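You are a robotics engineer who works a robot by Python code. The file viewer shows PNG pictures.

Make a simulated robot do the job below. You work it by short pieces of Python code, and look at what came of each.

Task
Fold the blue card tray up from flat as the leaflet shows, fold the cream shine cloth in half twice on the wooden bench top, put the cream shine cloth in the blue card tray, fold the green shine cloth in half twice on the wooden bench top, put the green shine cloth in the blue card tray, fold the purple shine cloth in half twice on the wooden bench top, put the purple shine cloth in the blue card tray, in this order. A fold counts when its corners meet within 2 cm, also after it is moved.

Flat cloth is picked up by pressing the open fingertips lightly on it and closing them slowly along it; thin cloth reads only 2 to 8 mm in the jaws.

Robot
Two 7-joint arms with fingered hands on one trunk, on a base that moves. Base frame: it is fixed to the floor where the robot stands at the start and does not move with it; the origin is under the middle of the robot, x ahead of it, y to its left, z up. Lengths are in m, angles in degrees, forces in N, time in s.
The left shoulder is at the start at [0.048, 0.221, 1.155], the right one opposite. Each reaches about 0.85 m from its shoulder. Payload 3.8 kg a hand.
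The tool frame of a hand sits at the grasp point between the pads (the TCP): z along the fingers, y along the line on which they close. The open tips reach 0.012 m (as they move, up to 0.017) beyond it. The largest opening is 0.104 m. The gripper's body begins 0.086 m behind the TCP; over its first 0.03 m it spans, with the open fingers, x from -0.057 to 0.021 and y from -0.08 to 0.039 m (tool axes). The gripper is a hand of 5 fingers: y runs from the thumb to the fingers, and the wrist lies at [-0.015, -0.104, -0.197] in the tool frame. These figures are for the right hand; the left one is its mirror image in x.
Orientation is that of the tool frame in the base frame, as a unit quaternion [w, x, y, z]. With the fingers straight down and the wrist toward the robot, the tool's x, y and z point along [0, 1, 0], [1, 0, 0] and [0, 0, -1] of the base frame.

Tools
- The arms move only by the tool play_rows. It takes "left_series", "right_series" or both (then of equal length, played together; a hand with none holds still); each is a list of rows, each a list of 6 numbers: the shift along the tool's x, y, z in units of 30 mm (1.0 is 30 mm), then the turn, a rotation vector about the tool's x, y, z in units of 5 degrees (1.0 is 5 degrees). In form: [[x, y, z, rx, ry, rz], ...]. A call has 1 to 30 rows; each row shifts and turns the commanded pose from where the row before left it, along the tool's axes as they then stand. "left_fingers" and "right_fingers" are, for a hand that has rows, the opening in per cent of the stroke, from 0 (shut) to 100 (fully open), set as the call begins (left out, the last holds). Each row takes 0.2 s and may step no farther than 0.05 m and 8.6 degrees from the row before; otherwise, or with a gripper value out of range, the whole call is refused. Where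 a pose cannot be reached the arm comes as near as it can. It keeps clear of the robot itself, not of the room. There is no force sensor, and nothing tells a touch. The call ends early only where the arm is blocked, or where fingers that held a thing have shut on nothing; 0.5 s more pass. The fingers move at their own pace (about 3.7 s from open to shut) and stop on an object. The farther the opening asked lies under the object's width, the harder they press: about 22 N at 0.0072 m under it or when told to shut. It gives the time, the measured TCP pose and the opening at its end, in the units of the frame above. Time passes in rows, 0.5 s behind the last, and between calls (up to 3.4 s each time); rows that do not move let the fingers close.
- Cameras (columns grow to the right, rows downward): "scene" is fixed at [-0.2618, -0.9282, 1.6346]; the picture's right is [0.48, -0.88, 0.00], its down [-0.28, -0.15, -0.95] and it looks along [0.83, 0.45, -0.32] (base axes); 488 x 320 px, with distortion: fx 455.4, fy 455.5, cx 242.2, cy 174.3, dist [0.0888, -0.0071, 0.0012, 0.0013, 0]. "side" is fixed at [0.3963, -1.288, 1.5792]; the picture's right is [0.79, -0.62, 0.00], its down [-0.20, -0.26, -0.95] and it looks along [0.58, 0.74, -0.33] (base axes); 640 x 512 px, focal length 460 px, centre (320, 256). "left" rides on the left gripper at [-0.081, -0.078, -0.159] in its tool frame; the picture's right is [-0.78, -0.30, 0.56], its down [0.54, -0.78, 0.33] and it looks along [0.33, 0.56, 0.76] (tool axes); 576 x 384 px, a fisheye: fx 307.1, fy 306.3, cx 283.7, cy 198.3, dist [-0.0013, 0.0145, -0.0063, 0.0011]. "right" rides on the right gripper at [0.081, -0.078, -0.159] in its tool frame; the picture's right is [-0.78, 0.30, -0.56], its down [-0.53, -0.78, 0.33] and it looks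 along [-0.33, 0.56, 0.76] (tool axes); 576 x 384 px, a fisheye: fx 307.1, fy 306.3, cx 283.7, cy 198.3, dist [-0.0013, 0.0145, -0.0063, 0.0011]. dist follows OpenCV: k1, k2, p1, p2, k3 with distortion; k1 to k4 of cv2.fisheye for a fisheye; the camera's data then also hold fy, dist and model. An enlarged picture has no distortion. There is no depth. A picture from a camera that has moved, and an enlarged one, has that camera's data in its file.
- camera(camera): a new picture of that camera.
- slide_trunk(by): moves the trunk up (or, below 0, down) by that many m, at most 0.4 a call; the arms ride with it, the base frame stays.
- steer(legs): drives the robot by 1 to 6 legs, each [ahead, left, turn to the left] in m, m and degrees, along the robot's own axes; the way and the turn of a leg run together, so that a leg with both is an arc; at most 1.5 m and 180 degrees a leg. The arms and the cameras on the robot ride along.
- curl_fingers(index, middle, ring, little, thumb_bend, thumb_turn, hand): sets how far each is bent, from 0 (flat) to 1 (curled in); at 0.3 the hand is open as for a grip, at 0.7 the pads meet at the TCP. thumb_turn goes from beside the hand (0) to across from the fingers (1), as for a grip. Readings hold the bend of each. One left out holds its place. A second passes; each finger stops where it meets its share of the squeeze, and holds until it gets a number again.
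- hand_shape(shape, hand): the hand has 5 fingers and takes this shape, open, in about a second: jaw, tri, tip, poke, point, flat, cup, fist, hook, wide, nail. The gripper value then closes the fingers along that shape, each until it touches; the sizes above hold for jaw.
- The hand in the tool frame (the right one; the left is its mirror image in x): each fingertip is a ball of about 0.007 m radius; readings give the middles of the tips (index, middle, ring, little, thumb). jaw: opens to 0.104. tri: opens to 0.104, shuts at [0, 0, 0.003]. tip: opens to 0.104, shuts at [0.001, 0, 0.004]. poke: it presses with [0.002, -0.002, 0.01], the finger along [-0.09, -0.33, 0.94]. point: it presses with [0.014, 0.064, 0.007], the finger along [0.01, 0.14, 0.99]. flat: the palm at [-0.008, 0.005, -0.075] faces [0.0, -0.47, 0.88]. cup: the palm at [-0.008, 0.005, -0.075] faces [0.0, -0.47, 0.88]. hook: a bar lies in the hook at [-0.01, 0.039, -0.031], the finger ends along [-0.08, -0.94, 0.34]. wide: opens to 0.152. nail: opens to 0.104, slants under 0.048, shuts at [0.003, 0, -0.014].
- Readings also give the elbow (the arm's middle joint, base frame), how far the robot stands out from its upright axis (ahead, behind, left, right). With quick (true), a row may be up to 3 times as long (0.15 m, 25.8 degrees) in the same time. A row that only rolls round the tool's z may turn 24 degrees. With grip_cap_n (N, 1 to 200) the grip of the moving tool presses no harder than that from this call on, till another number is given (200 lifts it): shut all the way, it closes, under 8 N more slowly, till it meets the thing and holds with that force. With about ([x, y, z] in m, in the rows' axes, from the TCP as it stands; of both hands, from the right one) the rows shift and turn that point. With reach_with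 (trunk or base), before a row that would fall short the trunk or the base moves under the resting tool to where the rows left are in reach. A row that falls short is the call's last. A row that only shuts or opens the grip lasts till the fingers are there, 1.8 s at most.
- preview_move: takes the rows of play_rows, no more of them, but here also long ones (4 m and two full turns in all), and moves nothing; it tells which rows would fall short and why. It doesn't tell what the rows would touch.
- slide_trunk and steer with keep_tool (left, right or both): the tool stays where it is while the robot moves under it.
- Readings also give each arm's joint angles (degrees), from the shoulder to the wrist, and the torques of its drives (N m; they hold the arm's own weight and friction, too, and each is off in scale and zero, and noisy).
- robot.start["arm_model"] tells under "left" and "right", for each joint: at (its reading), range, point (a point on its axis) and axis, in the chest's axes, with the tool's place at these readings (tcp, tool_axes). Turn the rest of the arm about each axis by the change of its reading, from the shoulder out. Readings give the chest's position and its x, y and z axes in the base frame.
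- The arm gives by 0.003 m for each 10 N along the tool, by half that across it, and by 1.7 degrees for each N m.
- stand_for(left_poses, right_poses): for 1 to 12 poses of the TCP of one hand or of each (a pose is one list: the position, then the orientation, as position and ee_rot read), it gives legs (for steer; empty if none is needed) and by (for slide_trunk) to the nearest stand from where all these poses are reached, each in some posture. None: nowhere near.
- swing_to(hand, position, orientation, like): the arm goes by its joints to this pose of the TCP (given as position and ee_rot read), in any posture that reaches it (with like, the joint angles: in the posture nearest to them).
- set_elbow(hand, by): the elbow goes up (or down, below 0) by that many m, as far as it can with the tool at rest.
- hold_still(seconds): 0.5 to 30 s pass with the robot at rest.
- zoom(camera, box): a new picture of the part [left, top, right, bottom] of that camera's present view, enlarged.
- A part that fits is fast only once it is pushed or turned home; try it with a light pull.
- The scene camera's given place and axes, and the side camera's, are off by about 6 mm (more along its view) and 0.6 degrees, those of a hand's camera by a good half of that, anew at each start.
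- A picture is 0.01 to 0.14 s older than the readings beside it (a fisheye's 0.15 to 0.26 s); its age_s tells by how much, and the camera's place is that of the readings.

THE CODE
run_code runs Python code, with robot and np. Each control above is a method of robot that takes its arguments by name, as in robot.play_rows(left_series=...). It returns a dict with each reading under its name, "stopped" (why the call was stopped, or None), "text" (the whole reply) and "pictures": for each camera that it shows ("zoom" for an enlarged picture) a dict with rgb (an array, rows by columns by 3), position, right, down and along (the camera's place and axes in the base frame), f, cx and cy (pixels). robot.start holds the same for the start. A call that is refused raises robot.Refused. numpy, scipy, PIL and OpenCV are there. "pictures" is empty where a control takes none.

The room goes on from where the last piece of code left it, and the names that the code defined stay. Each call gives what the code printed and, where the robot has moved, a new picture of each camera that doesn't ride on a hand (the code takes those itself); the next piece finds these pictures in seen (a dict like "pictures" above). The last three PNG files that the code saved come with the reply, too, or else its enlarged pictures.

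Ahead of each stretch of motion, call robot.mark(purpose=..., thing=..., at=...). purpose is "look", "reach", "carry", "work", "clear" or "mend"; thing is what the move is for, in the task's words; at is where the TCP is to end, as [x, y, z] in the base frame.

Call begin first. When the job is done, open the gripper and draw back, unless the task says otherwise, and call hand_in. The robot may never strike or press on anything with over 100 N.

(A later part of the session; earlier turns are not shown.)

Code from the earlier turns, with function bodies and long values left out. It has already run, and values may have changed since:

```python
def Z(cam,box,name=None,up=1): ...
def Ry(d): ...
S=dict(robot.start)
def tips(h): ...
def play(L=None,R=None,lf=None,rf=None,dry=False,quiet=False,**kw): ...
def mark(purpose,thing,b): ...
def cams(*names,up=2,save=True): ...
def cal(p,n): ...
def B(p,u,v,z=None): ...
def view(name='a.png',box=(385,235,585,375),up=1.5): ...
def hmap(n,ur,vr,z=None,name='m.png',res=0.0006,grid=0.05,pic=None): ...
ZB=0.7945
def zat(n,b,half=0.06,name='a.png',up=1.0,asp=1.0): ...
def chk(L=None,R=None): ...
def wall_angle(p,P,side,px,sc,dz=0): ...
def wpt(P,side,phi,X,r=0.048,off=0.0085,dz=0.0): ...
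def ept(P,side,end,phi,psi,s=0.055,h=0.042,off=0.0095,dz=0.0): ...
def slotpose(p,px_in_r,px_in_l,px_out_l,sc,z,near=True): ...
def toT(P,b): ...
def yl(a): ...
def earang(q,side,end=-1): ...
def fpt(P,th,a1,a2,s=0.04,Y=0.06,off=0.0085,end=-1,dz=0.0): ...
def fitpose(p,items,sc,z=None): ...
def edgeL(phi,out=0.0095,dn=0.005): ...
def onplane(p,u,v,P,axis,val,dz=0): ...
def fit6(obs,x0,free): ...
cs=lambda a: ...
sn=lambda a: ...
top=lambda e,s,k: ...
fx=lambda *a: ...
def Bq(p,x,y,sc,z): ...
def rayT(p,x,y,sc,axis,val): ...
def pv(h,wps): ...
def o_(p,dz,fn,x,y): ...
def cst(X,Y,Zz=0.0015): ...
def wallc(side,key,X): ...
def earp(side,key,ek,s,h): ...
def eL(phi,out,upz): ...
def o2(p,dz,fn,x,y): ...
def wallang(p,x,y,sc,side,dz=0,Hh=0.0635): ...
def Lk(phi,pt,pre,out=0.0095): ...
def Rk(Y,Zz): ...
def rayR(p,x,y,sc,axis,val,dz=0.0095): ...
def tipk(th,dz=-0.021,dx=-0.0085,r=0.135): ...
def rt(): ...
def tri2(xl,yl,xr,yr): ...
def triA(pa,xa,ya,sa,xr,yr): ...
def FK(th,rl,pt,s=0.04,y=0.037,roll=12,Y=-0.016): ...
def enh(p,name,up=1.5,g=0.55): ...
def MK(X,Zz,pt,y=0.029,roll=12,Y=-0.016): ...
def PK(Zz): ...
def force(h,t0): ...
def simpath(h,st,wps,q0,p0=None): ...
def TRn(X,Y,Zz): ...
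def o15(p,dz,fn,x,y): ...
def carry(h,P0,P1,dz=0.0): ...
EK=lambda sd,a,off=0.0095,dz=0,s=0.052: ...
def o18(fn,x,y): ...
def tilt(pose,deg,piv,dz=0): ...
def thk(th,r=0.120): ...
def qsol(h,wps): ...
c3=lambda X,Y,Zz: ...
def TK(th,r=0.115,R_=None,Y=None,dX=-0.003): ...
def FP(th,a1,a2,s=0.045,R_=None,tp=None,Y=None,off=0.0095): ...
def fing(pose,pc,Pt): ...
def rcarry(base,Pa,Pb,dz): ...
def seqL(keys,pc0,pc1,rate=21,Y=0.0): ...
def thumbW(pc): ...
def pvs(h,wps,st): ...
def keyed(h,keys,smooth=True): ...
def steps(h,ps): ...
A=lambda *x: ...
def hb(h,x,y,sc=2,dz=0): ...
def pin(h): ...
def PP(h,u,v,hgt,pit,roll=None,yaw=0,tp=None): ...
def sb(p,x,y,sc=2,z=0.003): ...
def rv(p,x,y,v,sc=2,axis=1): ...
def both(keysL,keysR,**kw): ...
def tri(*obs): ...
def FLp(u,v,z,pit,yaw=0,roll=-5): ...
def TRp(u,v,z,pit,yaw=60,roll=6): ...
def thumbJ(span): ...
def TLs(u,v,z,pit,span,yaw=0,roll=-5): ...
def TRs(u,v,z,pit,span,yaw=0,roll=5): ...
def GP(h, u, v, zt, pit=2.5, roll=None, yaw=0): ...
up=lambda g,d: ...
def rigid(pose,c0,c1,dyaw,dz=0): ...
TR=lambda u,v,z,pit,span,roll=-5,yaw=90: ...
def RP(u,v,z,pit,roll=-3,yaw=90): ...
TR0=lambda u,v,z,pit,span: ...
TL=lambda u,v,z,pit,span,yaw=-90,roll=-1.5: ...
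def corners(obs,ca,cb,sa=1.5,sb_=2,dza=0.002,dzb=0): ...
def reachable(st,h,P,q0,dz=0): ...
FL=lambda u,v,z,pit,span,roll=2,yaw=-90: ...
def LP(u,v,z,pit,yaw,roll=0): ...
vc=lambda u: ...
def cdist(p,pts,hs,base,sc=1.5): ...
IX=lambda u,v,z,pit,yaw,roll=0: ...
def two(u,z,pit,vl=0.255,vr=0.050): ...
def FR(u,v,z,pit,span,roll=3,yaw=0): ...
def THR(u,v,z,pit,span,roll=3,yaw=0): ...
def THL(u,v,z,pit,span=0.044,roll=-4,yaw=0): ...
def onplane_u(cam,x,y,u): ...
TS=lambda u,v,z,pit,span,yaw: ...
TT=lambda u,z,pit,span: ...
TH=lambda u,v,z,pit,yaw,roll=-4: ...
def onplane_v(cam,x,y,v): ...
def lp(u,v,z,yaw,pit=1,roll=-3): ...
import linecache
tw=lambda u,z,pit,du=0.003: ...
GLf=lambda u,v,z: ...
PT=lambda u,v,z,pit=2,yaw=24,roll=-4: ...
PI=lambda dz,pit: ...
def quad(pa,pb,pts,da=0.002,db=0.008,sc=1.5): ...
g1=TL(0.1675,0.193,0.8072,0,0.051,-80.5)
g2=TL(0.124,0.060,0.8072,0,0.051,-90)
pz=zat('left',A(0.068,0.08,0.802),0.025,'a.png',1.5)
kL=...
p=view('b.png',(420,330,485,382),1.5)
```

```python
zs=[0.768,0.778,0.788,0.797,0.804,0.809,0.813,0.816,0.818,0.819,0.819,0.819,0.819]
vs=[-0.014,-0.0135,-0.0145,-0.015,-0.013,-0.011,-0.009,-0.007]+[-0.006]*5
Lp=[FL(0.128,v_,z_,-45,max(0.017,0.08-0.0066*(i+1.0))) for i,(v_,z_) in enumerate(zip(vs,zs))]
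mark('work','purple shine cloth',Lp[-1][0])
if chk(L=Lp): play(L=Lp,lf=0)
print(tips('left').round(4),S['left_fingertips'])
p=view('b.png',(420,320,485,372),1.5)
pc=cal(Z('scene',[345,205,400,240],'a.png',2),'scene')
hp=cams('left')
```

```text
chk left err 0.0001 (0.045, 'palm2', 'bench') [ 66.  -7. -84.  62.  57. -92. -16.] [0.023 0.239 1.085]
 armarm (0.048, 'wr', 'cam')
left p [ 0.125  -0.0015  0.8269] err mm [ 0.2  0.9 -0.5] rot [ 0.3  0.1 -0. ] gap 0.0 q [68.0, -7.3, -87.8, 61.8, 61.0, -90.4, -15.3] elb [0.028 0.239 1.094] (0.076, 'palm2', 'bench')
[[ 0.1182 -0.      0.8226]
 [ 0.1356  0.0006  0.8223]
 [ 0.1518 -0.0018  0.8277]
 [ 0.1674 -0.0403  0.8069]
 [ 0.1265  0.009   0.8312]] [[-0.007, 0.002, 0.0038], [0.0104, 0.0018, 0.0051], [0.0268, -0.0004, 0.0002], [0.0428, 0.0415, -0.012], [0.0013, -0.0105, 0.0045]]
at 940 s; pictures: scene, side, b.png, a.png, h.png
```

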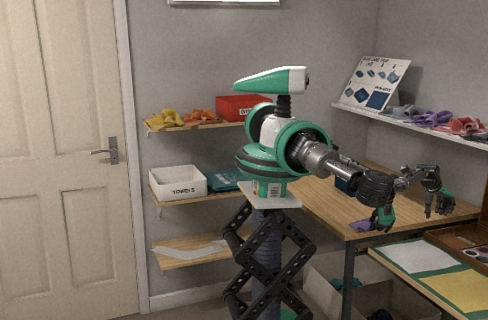

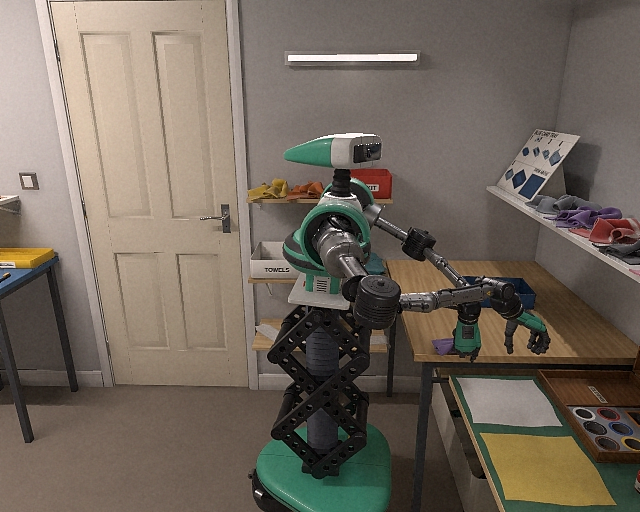

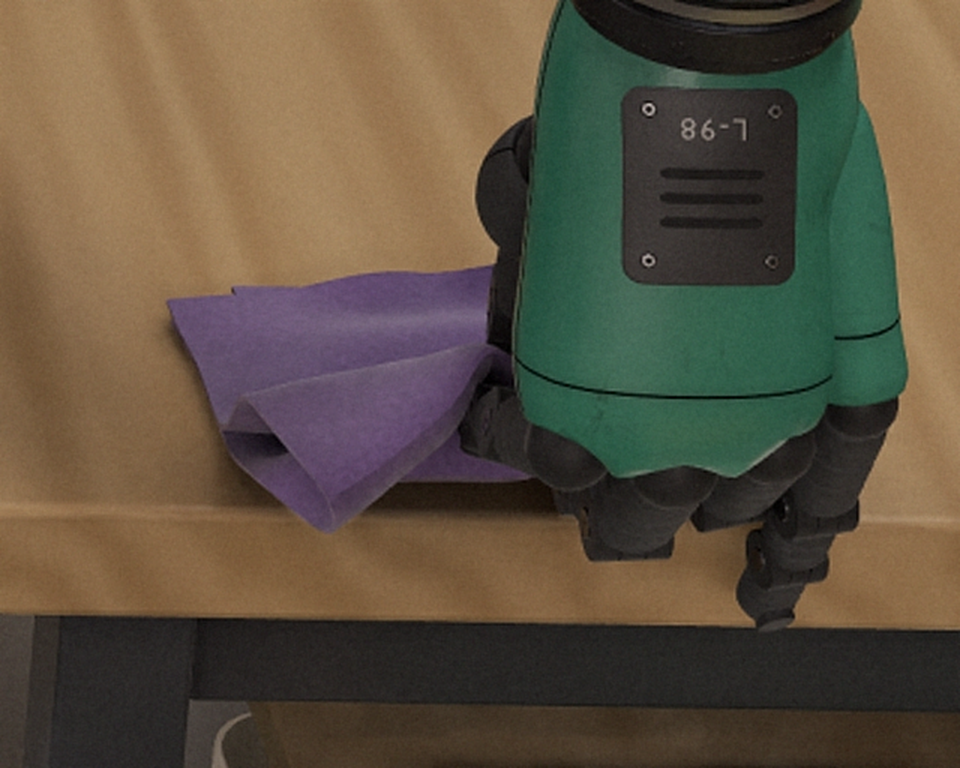

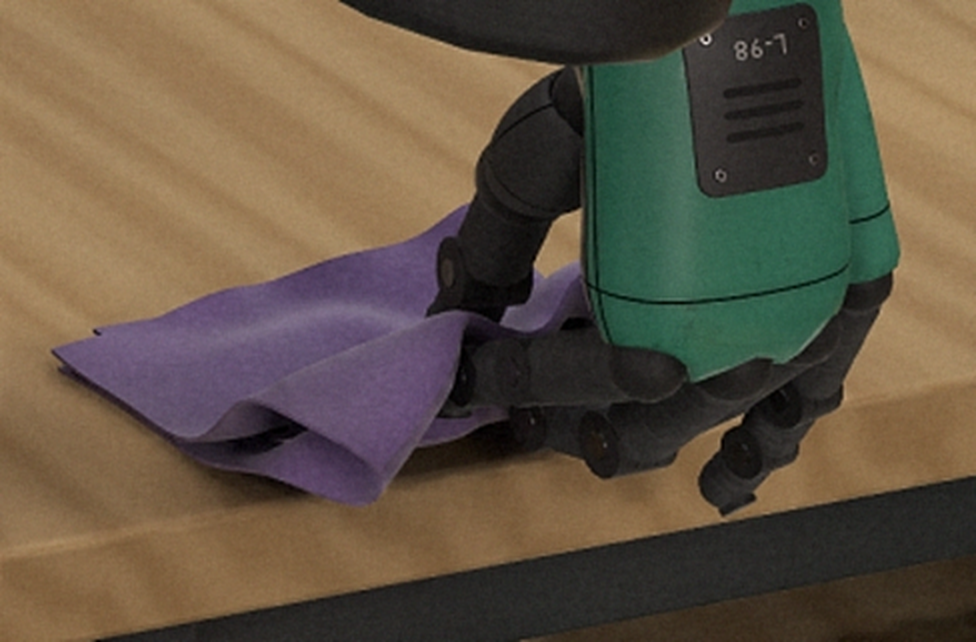

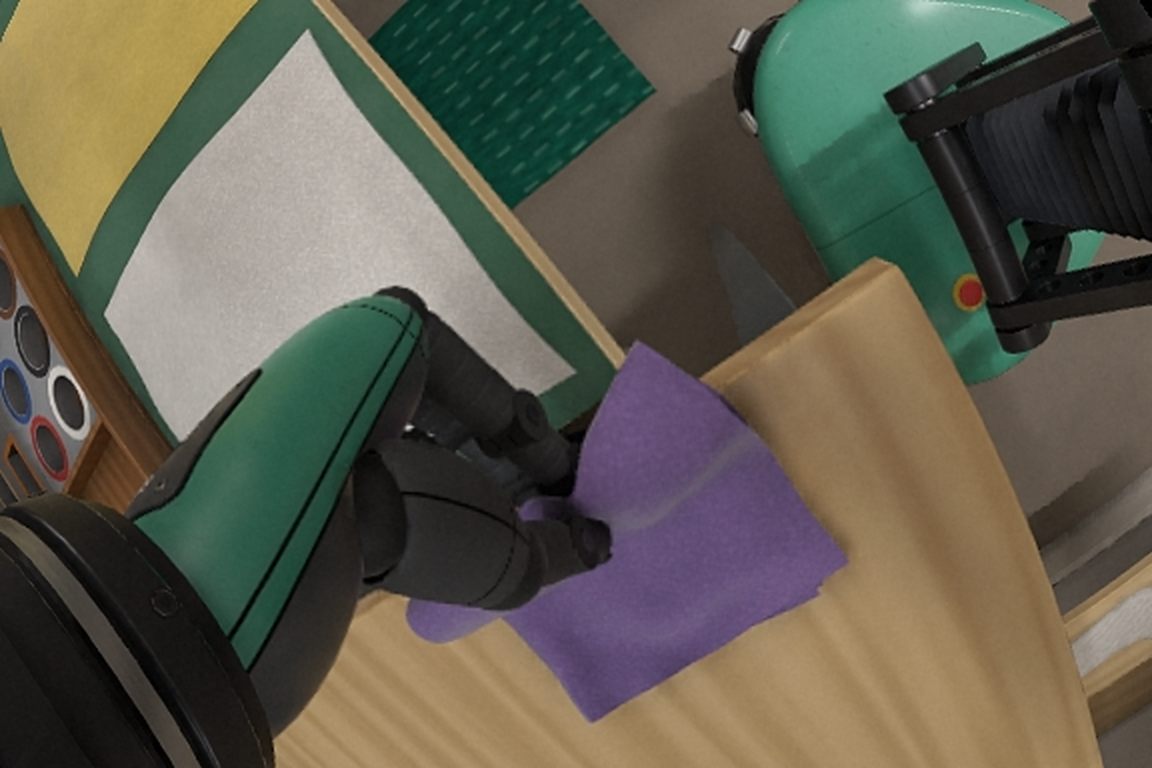

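```python
p1=zat('left',A(0.122,0.003,0.827),0.028,'a.png',1.5)
pc=cal(Z('scene',[354,220,378,236],'b.png',2),'scene')
pr=zat('right',A(0.14,0.0,0.82),0.06,'c.png',1.5)
print(S['left_bend'],S['left_finger_gap'])
```

```text
[0.7, 0.71, 0.72, 0.45, 0.7, 1.0] 0.0
at 940 s; pictures: a.png, b.png, c.png
```

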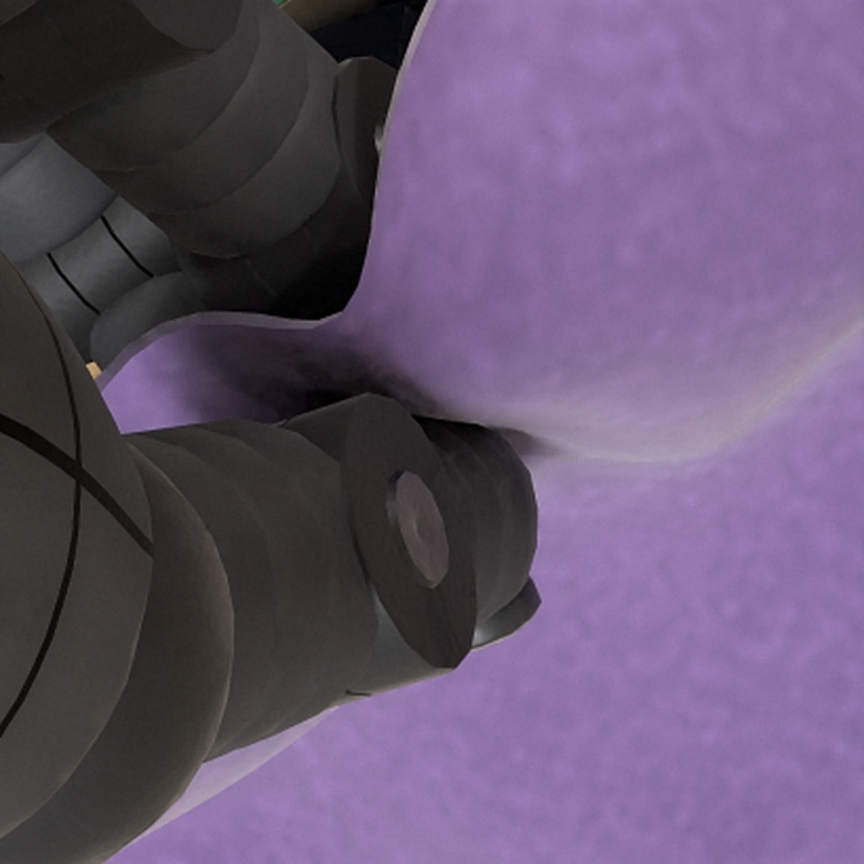

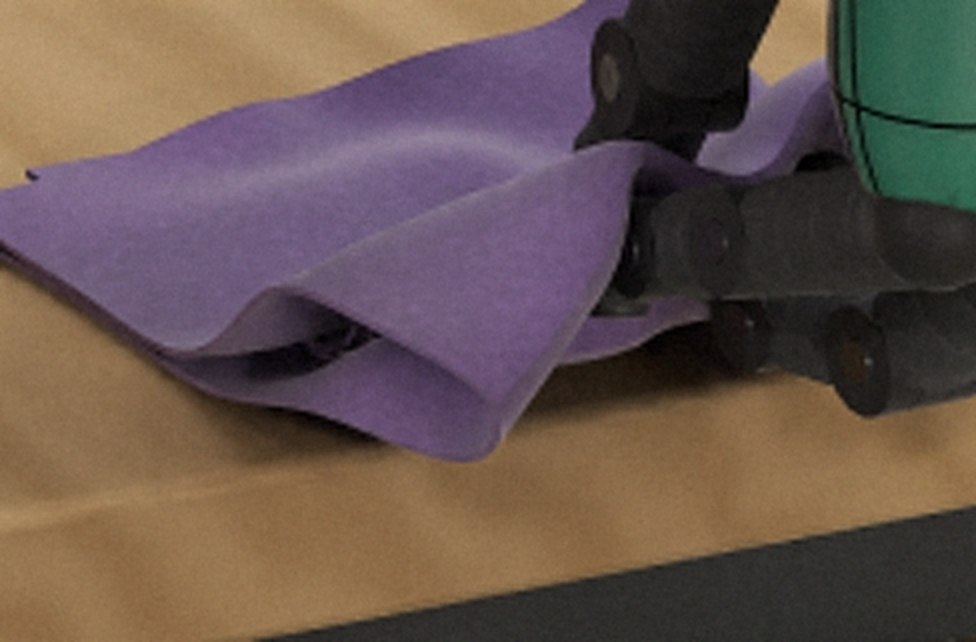

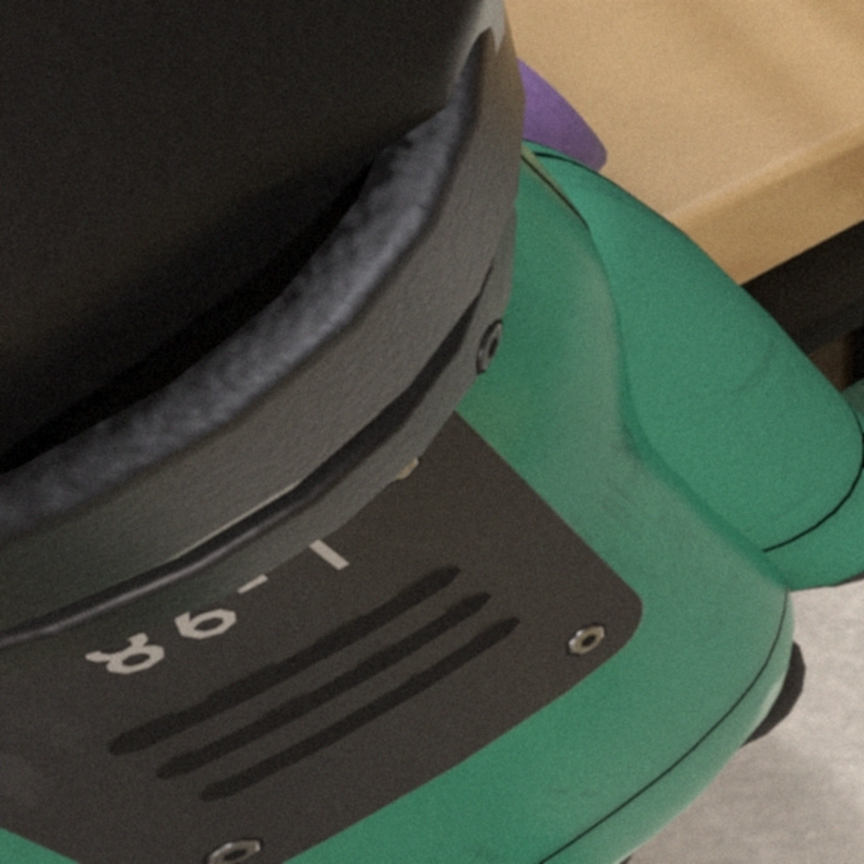

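```python
pl_=pin('left');print(pl_)
kL=[(5,LP(0.128,0.028,0.878,-33,-90,2)),(12,LP(0.155,0.12,0.95,-17,-74))]
mark('carry','purple shine cloth',LP(0.42,vc(0.42),0.85,-5,-3.5)[0])
r=both(kL,None)
print(S['left_fingertips'])
pa=view('a.png',(420,275,500,345),1.5)
hp=cams('left')
pc=cal(Z('scene',[325,170,405,230],'b.png',2),'scene')
```

```text
[ 0.0015 -0.0043  0.0045]
(np.float64(0.022), np.float64(4.4))
 chk left err 0.0 (0.081, 'palm2', 'bench') [ 66.  35. -66. 107.  71. -83.  -4.] [0.022 0.452 1.109]
 armarm (0.049, 'wr', 'cam')
left p [0.1551 0.1146 0.9527] err mm [ 0.1  0.2 -0.3] rot [-0.2 -0.1 -0.2] gap 0.0 q [65.7, 35.2, -65.4, 106.9, 71.1, -82.7, -4.2] elb [0.021 0.454 1.108] (0.164, 'elb', 'upper')
[[-0.006, 0.0032, 0.0044], [0.0099, 0.0016, 0.0037], [0.0269, -0.0009, 0.0004], [0.0431, 0.0409, -0.0117], [0.0013, -0.0105, 0.0045]]
at 943 s; pictures: scene, side, a.png, h.png, b.png
```

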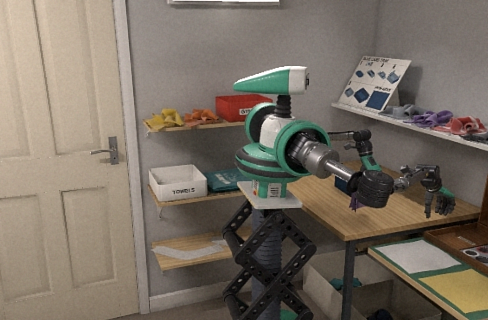

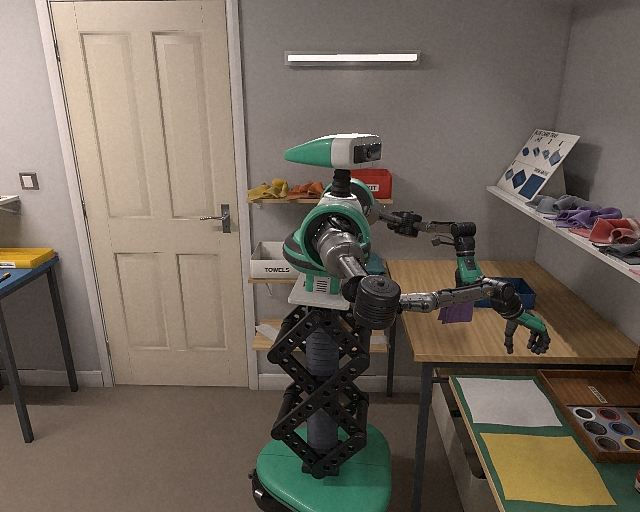

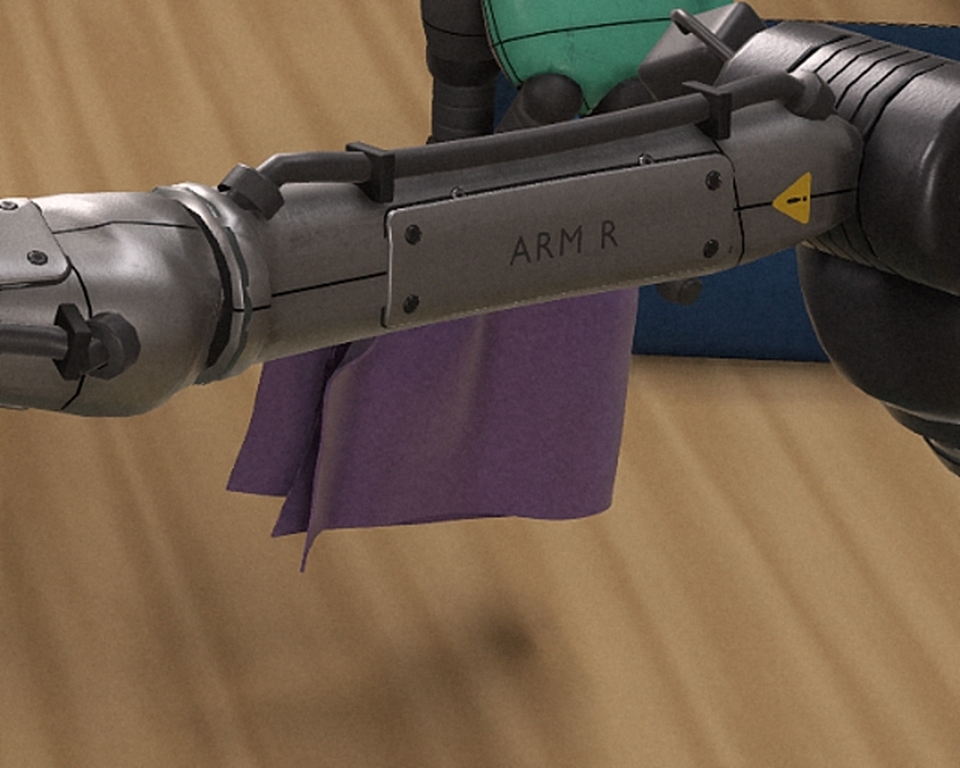

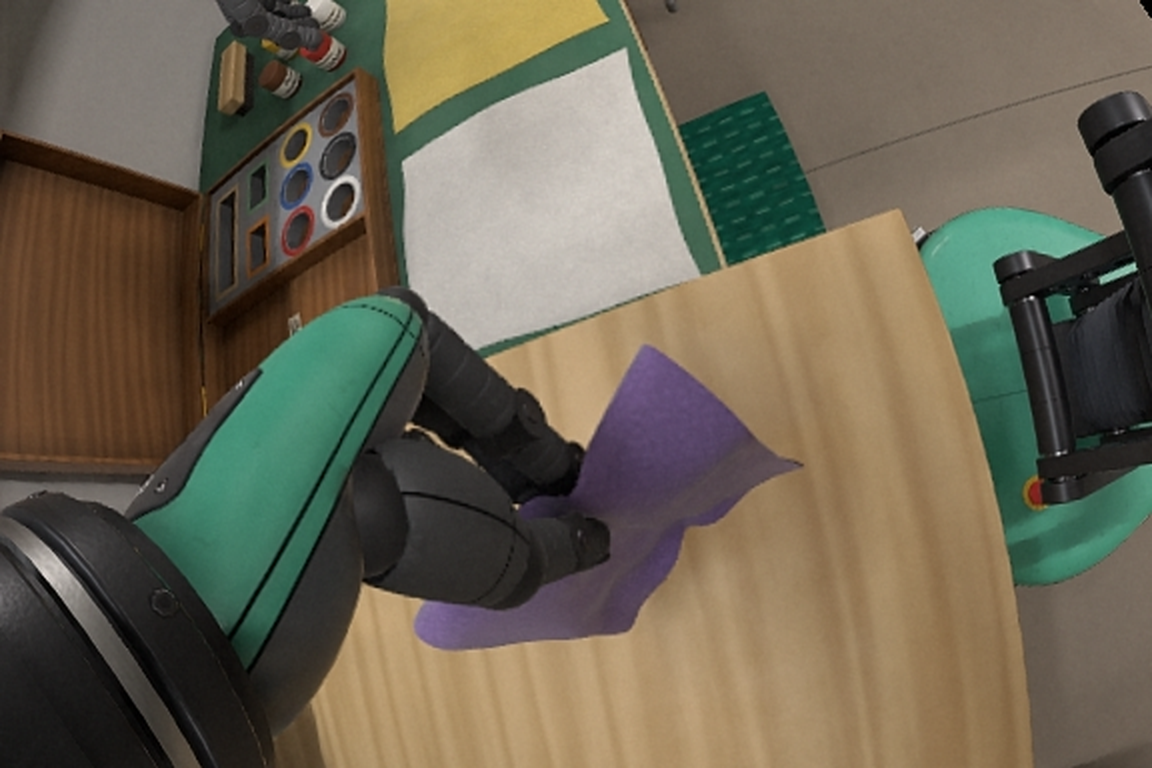

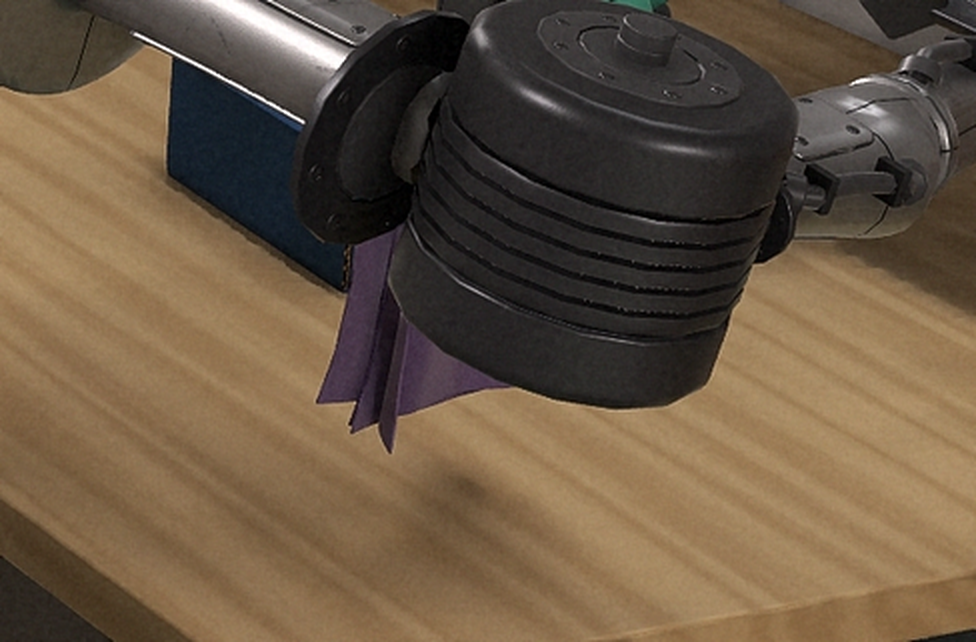

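```python
kL=[(8,LP(0.255,0.32,0.998,-9,-37)),(16,LP(0.345,0.452,0.985,-12,-3.5))]
r=both(kL,None)
print(S['left_fingertips'])
pa=view('a.png',(450,235,545,311),1.5)
hp=cams('left')
pc=cal(Z('scene',[325,140,405,200],'b.png',2),'scene')
```

```text
(np.float64(0.0345), np.float64(5.6))
 chk left err 0.0 (0.052, 'elb', 'upper') [ 68.  56. -53.  74.  66. -76.  14.] [-0.028  0.541  1.154]
 armarm (0.21, 'palm2', 'cam')
left p [0.3501 0.4509 0.9883] err mm [ 0.1  0.8 -0.2] rot [0.  0.3 0.3] gap 0.0 q [67.1, 55.4, -51.1, 74.2, 64.8, -76.8, 14.3] elb [-0.027  0.539  1.152] (0.071, 'palm2', 'shelf')
[[-0.006, 0.0032, 0.0044], [0.0099, 0.0016, 0.0037], [0.0269, -0.0009, 0.0004], [0.0431, 0.0409, -0.0117], [0.0009, -0.0104, 0.0044]]
at 948 s; pictures: scene, side, a.png, h.png, b.png
```

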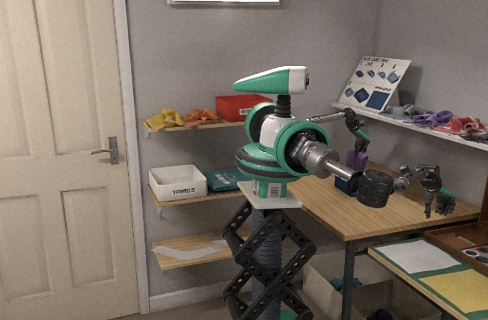

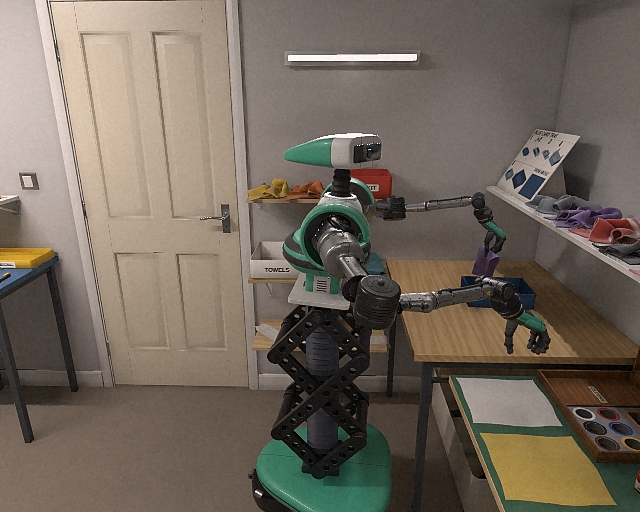

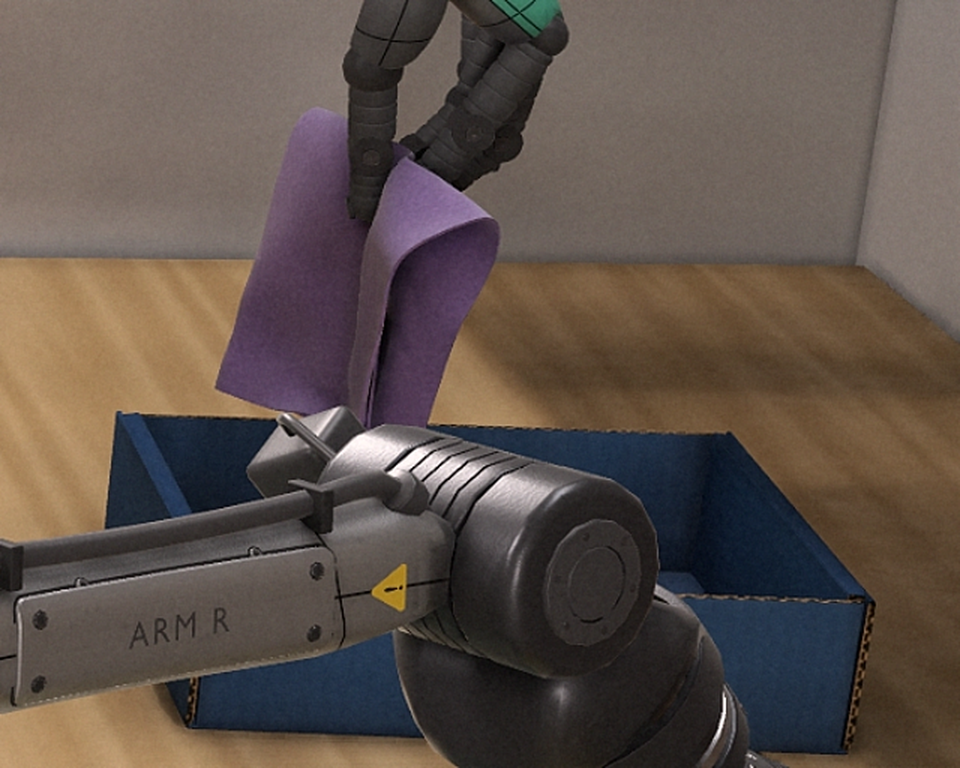

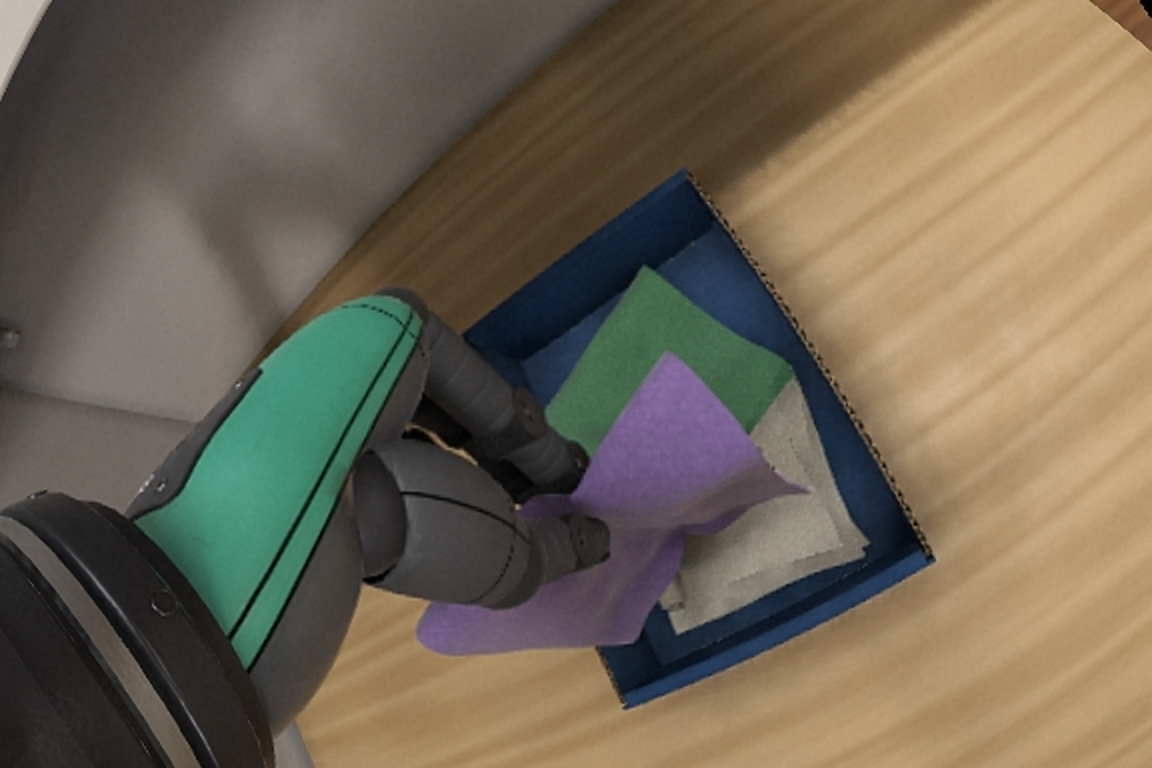

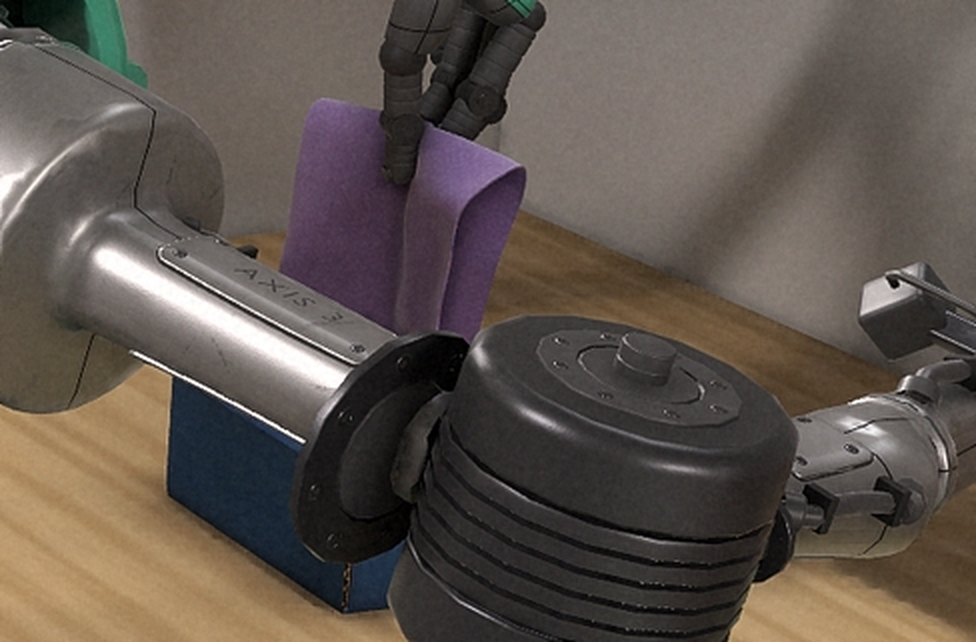

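```python
restR=GP('right',0.11,-0.14,0.875,0,3,0)
mark('clear','purple shine cloth',restR[0])
r=both(None,[(11,restR)],rf=70)
pa=view('a.png',(455,238,540,306),1.5)
hp=cams('left');hl=cal(hp['left'],'left')
pc=cal(Z('scene',[325,140,405,200],'b.png',2),'scene')
```

```text
(np.float64(0.0189), np.float64(1.8))
 chk right err 0.0 (0.202, 'palm2', 'bench') [ 48.  77. -70. 132.  34. -56.  64.] [-0.219 -0.394  1.158]
 armarm (0.272, 'sh', 'sh')
right p [ 0.1099 -0.1401  0.8856] err mm [-0.1 -0.1 -0.1] rot [ 0.1 -0.  -0. ] gap 0.0723 q [46.4, 76.6, -67.8, 132.0, 34.1, -55.6, 63.9] elb [-0.221 -0.393  1.157] (0.202, 'palm2', 'bench')
at 950 s; pictures: scene, side, a.png, h.png, b.png
```

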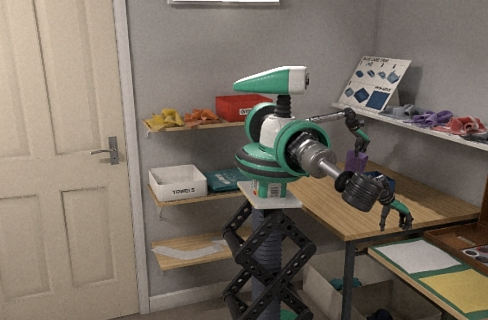

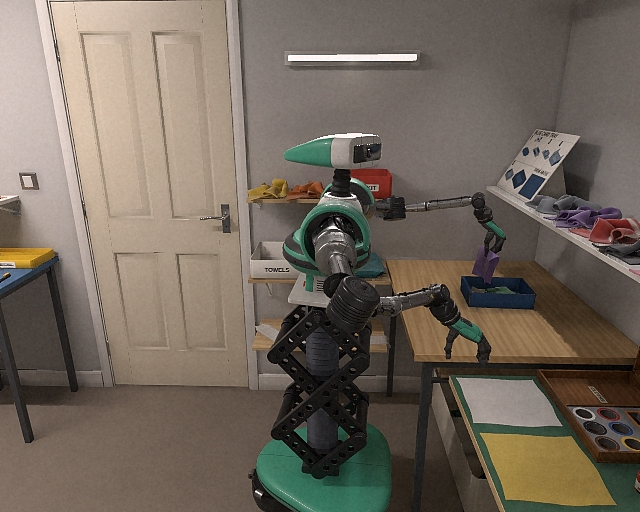

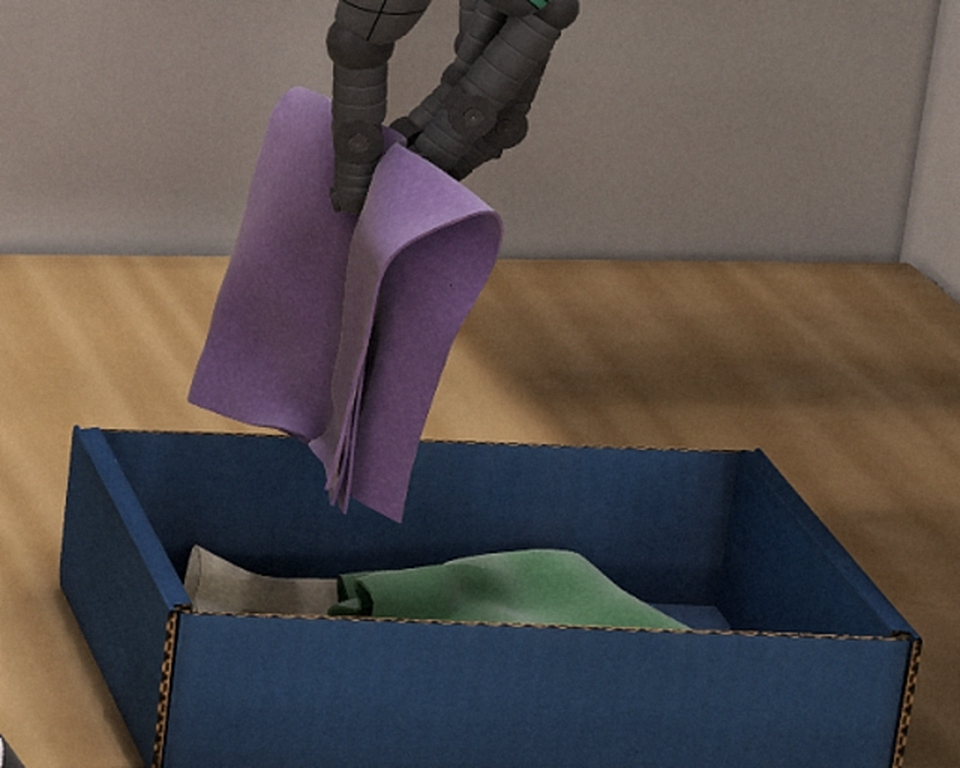

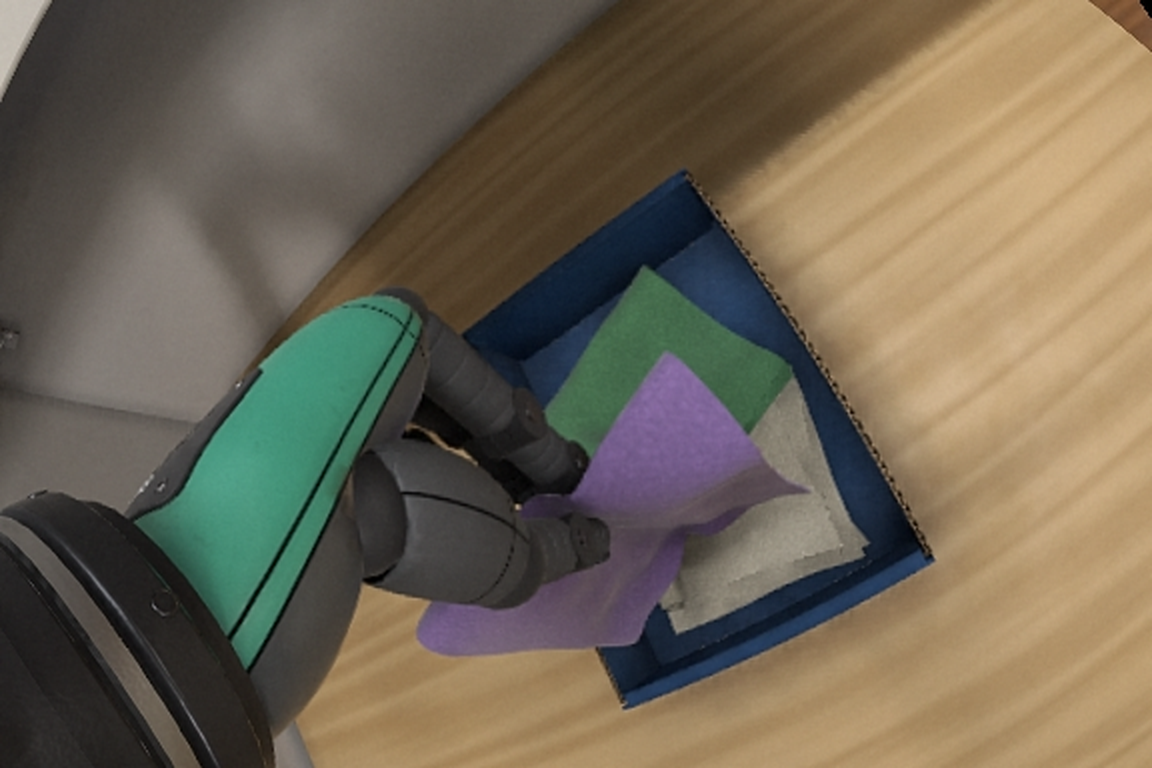

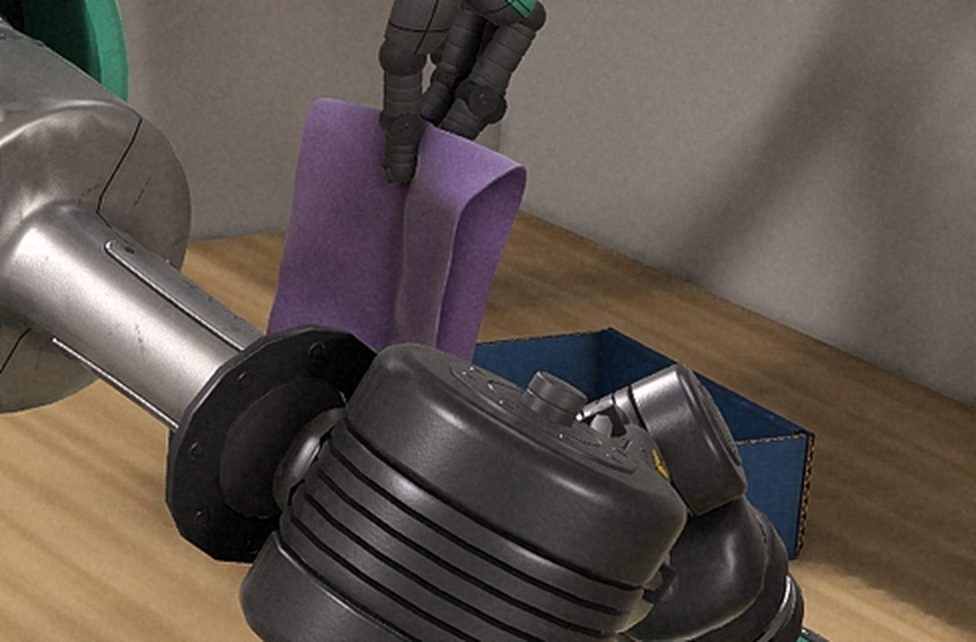

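```python
T=lambda s,l: tri((pa,s[0]/1.5,s[1]/1.5,0),(hl,l[0]/2,l[1]/2,0.002))
print('foldL',T((300,87),(417,632)),'foldR',T((499,213),(667,352)))
print('botL',T((189,401),(637,641)),'RB',T((330,505),(808,491)))
print('LB',onplane_v(pa,402/1.5,522/1.5,0.395),onplane_v(pa,402/1.5,522/1.5,0.385),'inner',onplane_v(pa,346/1.5,514/1.5,0.40))
print('cream L',T((197,546),(678,633)),'green near L',onplane_v(pa,338/1.5,574/1.5,0.47),'green top',onplane_v(pa,555/1.5,549/1.5,0.50))
print('green c',B(hl,790/2,367/2,0.812),'green far',B(hl,645/2,266/2,0.812),'cream c',B(hl,866/2,547/2,0.802))
hmap('left',(0.25,0.55),(0.33,0.57),0.815,'m2.png',0.0004,0.02)
pz=zat('left',A(0.295,0.395,0.805),0.03,'a.png',1.5)
```

```text
foldL [0.3379 0.5158 1.0036] foldR [0.37  0.396 0.997]
botL [0.3043 0.4981 0.8877] RB [0.3234 0.3928 0.8899]
LB [0.3503 0.395  0.8829] [0.3467 0.385  0.887 ] inner [0.3323 0.4    0.8837]
cream L [0.3047 0.4961 0.8331] green near L [0.356  0.47   0.8314] green top [0.4445 0.5    0.8298]
green c [0.3938 0.3685 0.812 ] green far [0.5055 0.4044 0.812 ] cream c [0.2841 0.389  0.802 ]
at 950 s; pictures: m2.png, a.png
```

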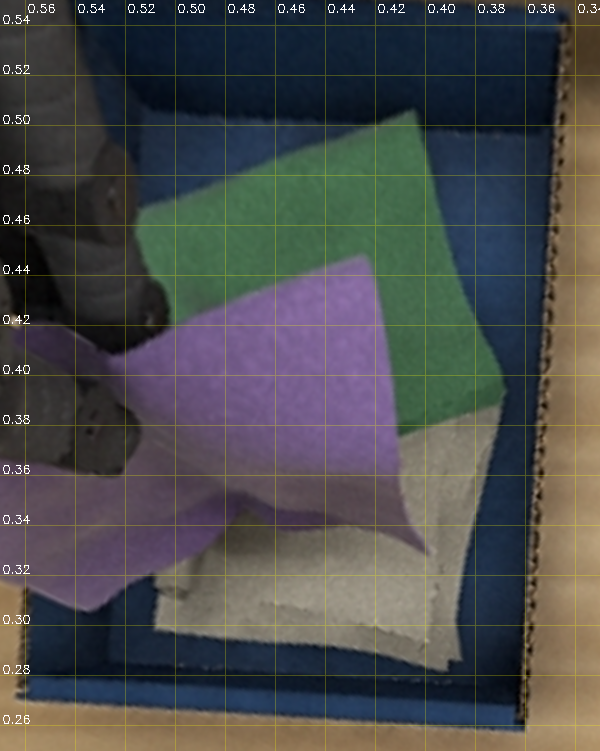

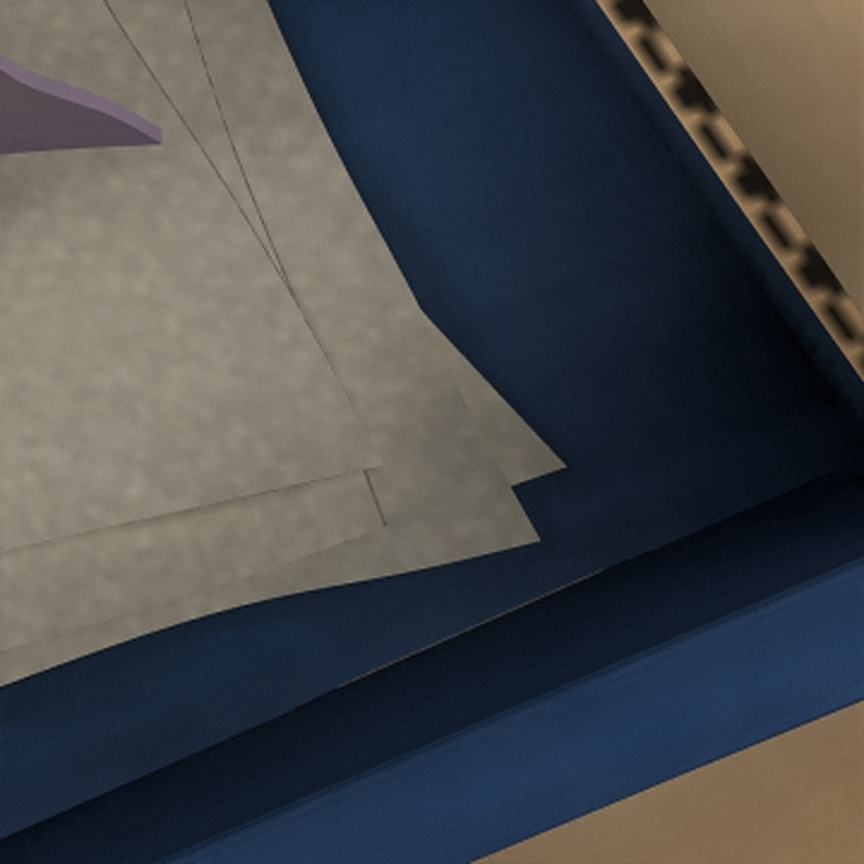

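```python
LQ=lambda u,z,pit,v=0.446,yaw=-13,roll=2: LP(u,v,z,pit,yaw,roll)
kL=[(5,LQ(0.371,0.938,-15)),(8,LQ(0.380,0.915,-17)),(12,LQ(0.406,0.896,-17))]
mark('carry','purple shine cloth',LQ(0.455,0.86,-14)[0])
r=both(kL,None)
pa=view('a.png',(458,250,540,312),1.5)
hp=cams('left');hl=cal(hp['left'],'left')
pz=zat('left',A(0.36,0.39,0.812),0.045,'b.png',1.5)
```

```text
(np.float64(0.0127), np.float64(2.8))
 chk left err 0.0001 (0.057, 'wr', 'shelf') [ 75.  30. -55.  28.  64. -67. -15.] [0.045 0.431 1.15 ]
 armarm (0.272, 'sh', 'sh')
left p [0.4114 0.4439 0.8988] err mm [ 0.5  0.7 -0.2] rot [-0.1  0.1 -0.1] gap 0.0 q [75.4, 29.9, -54.2, 27.4, 63.3, -67.4, -16.1] elb [0.046 0.429 1.15 ] (0.056, 'wr', 'shelf')
at 953 s; pictures: scene, side, a.png, h.png, b.png
```

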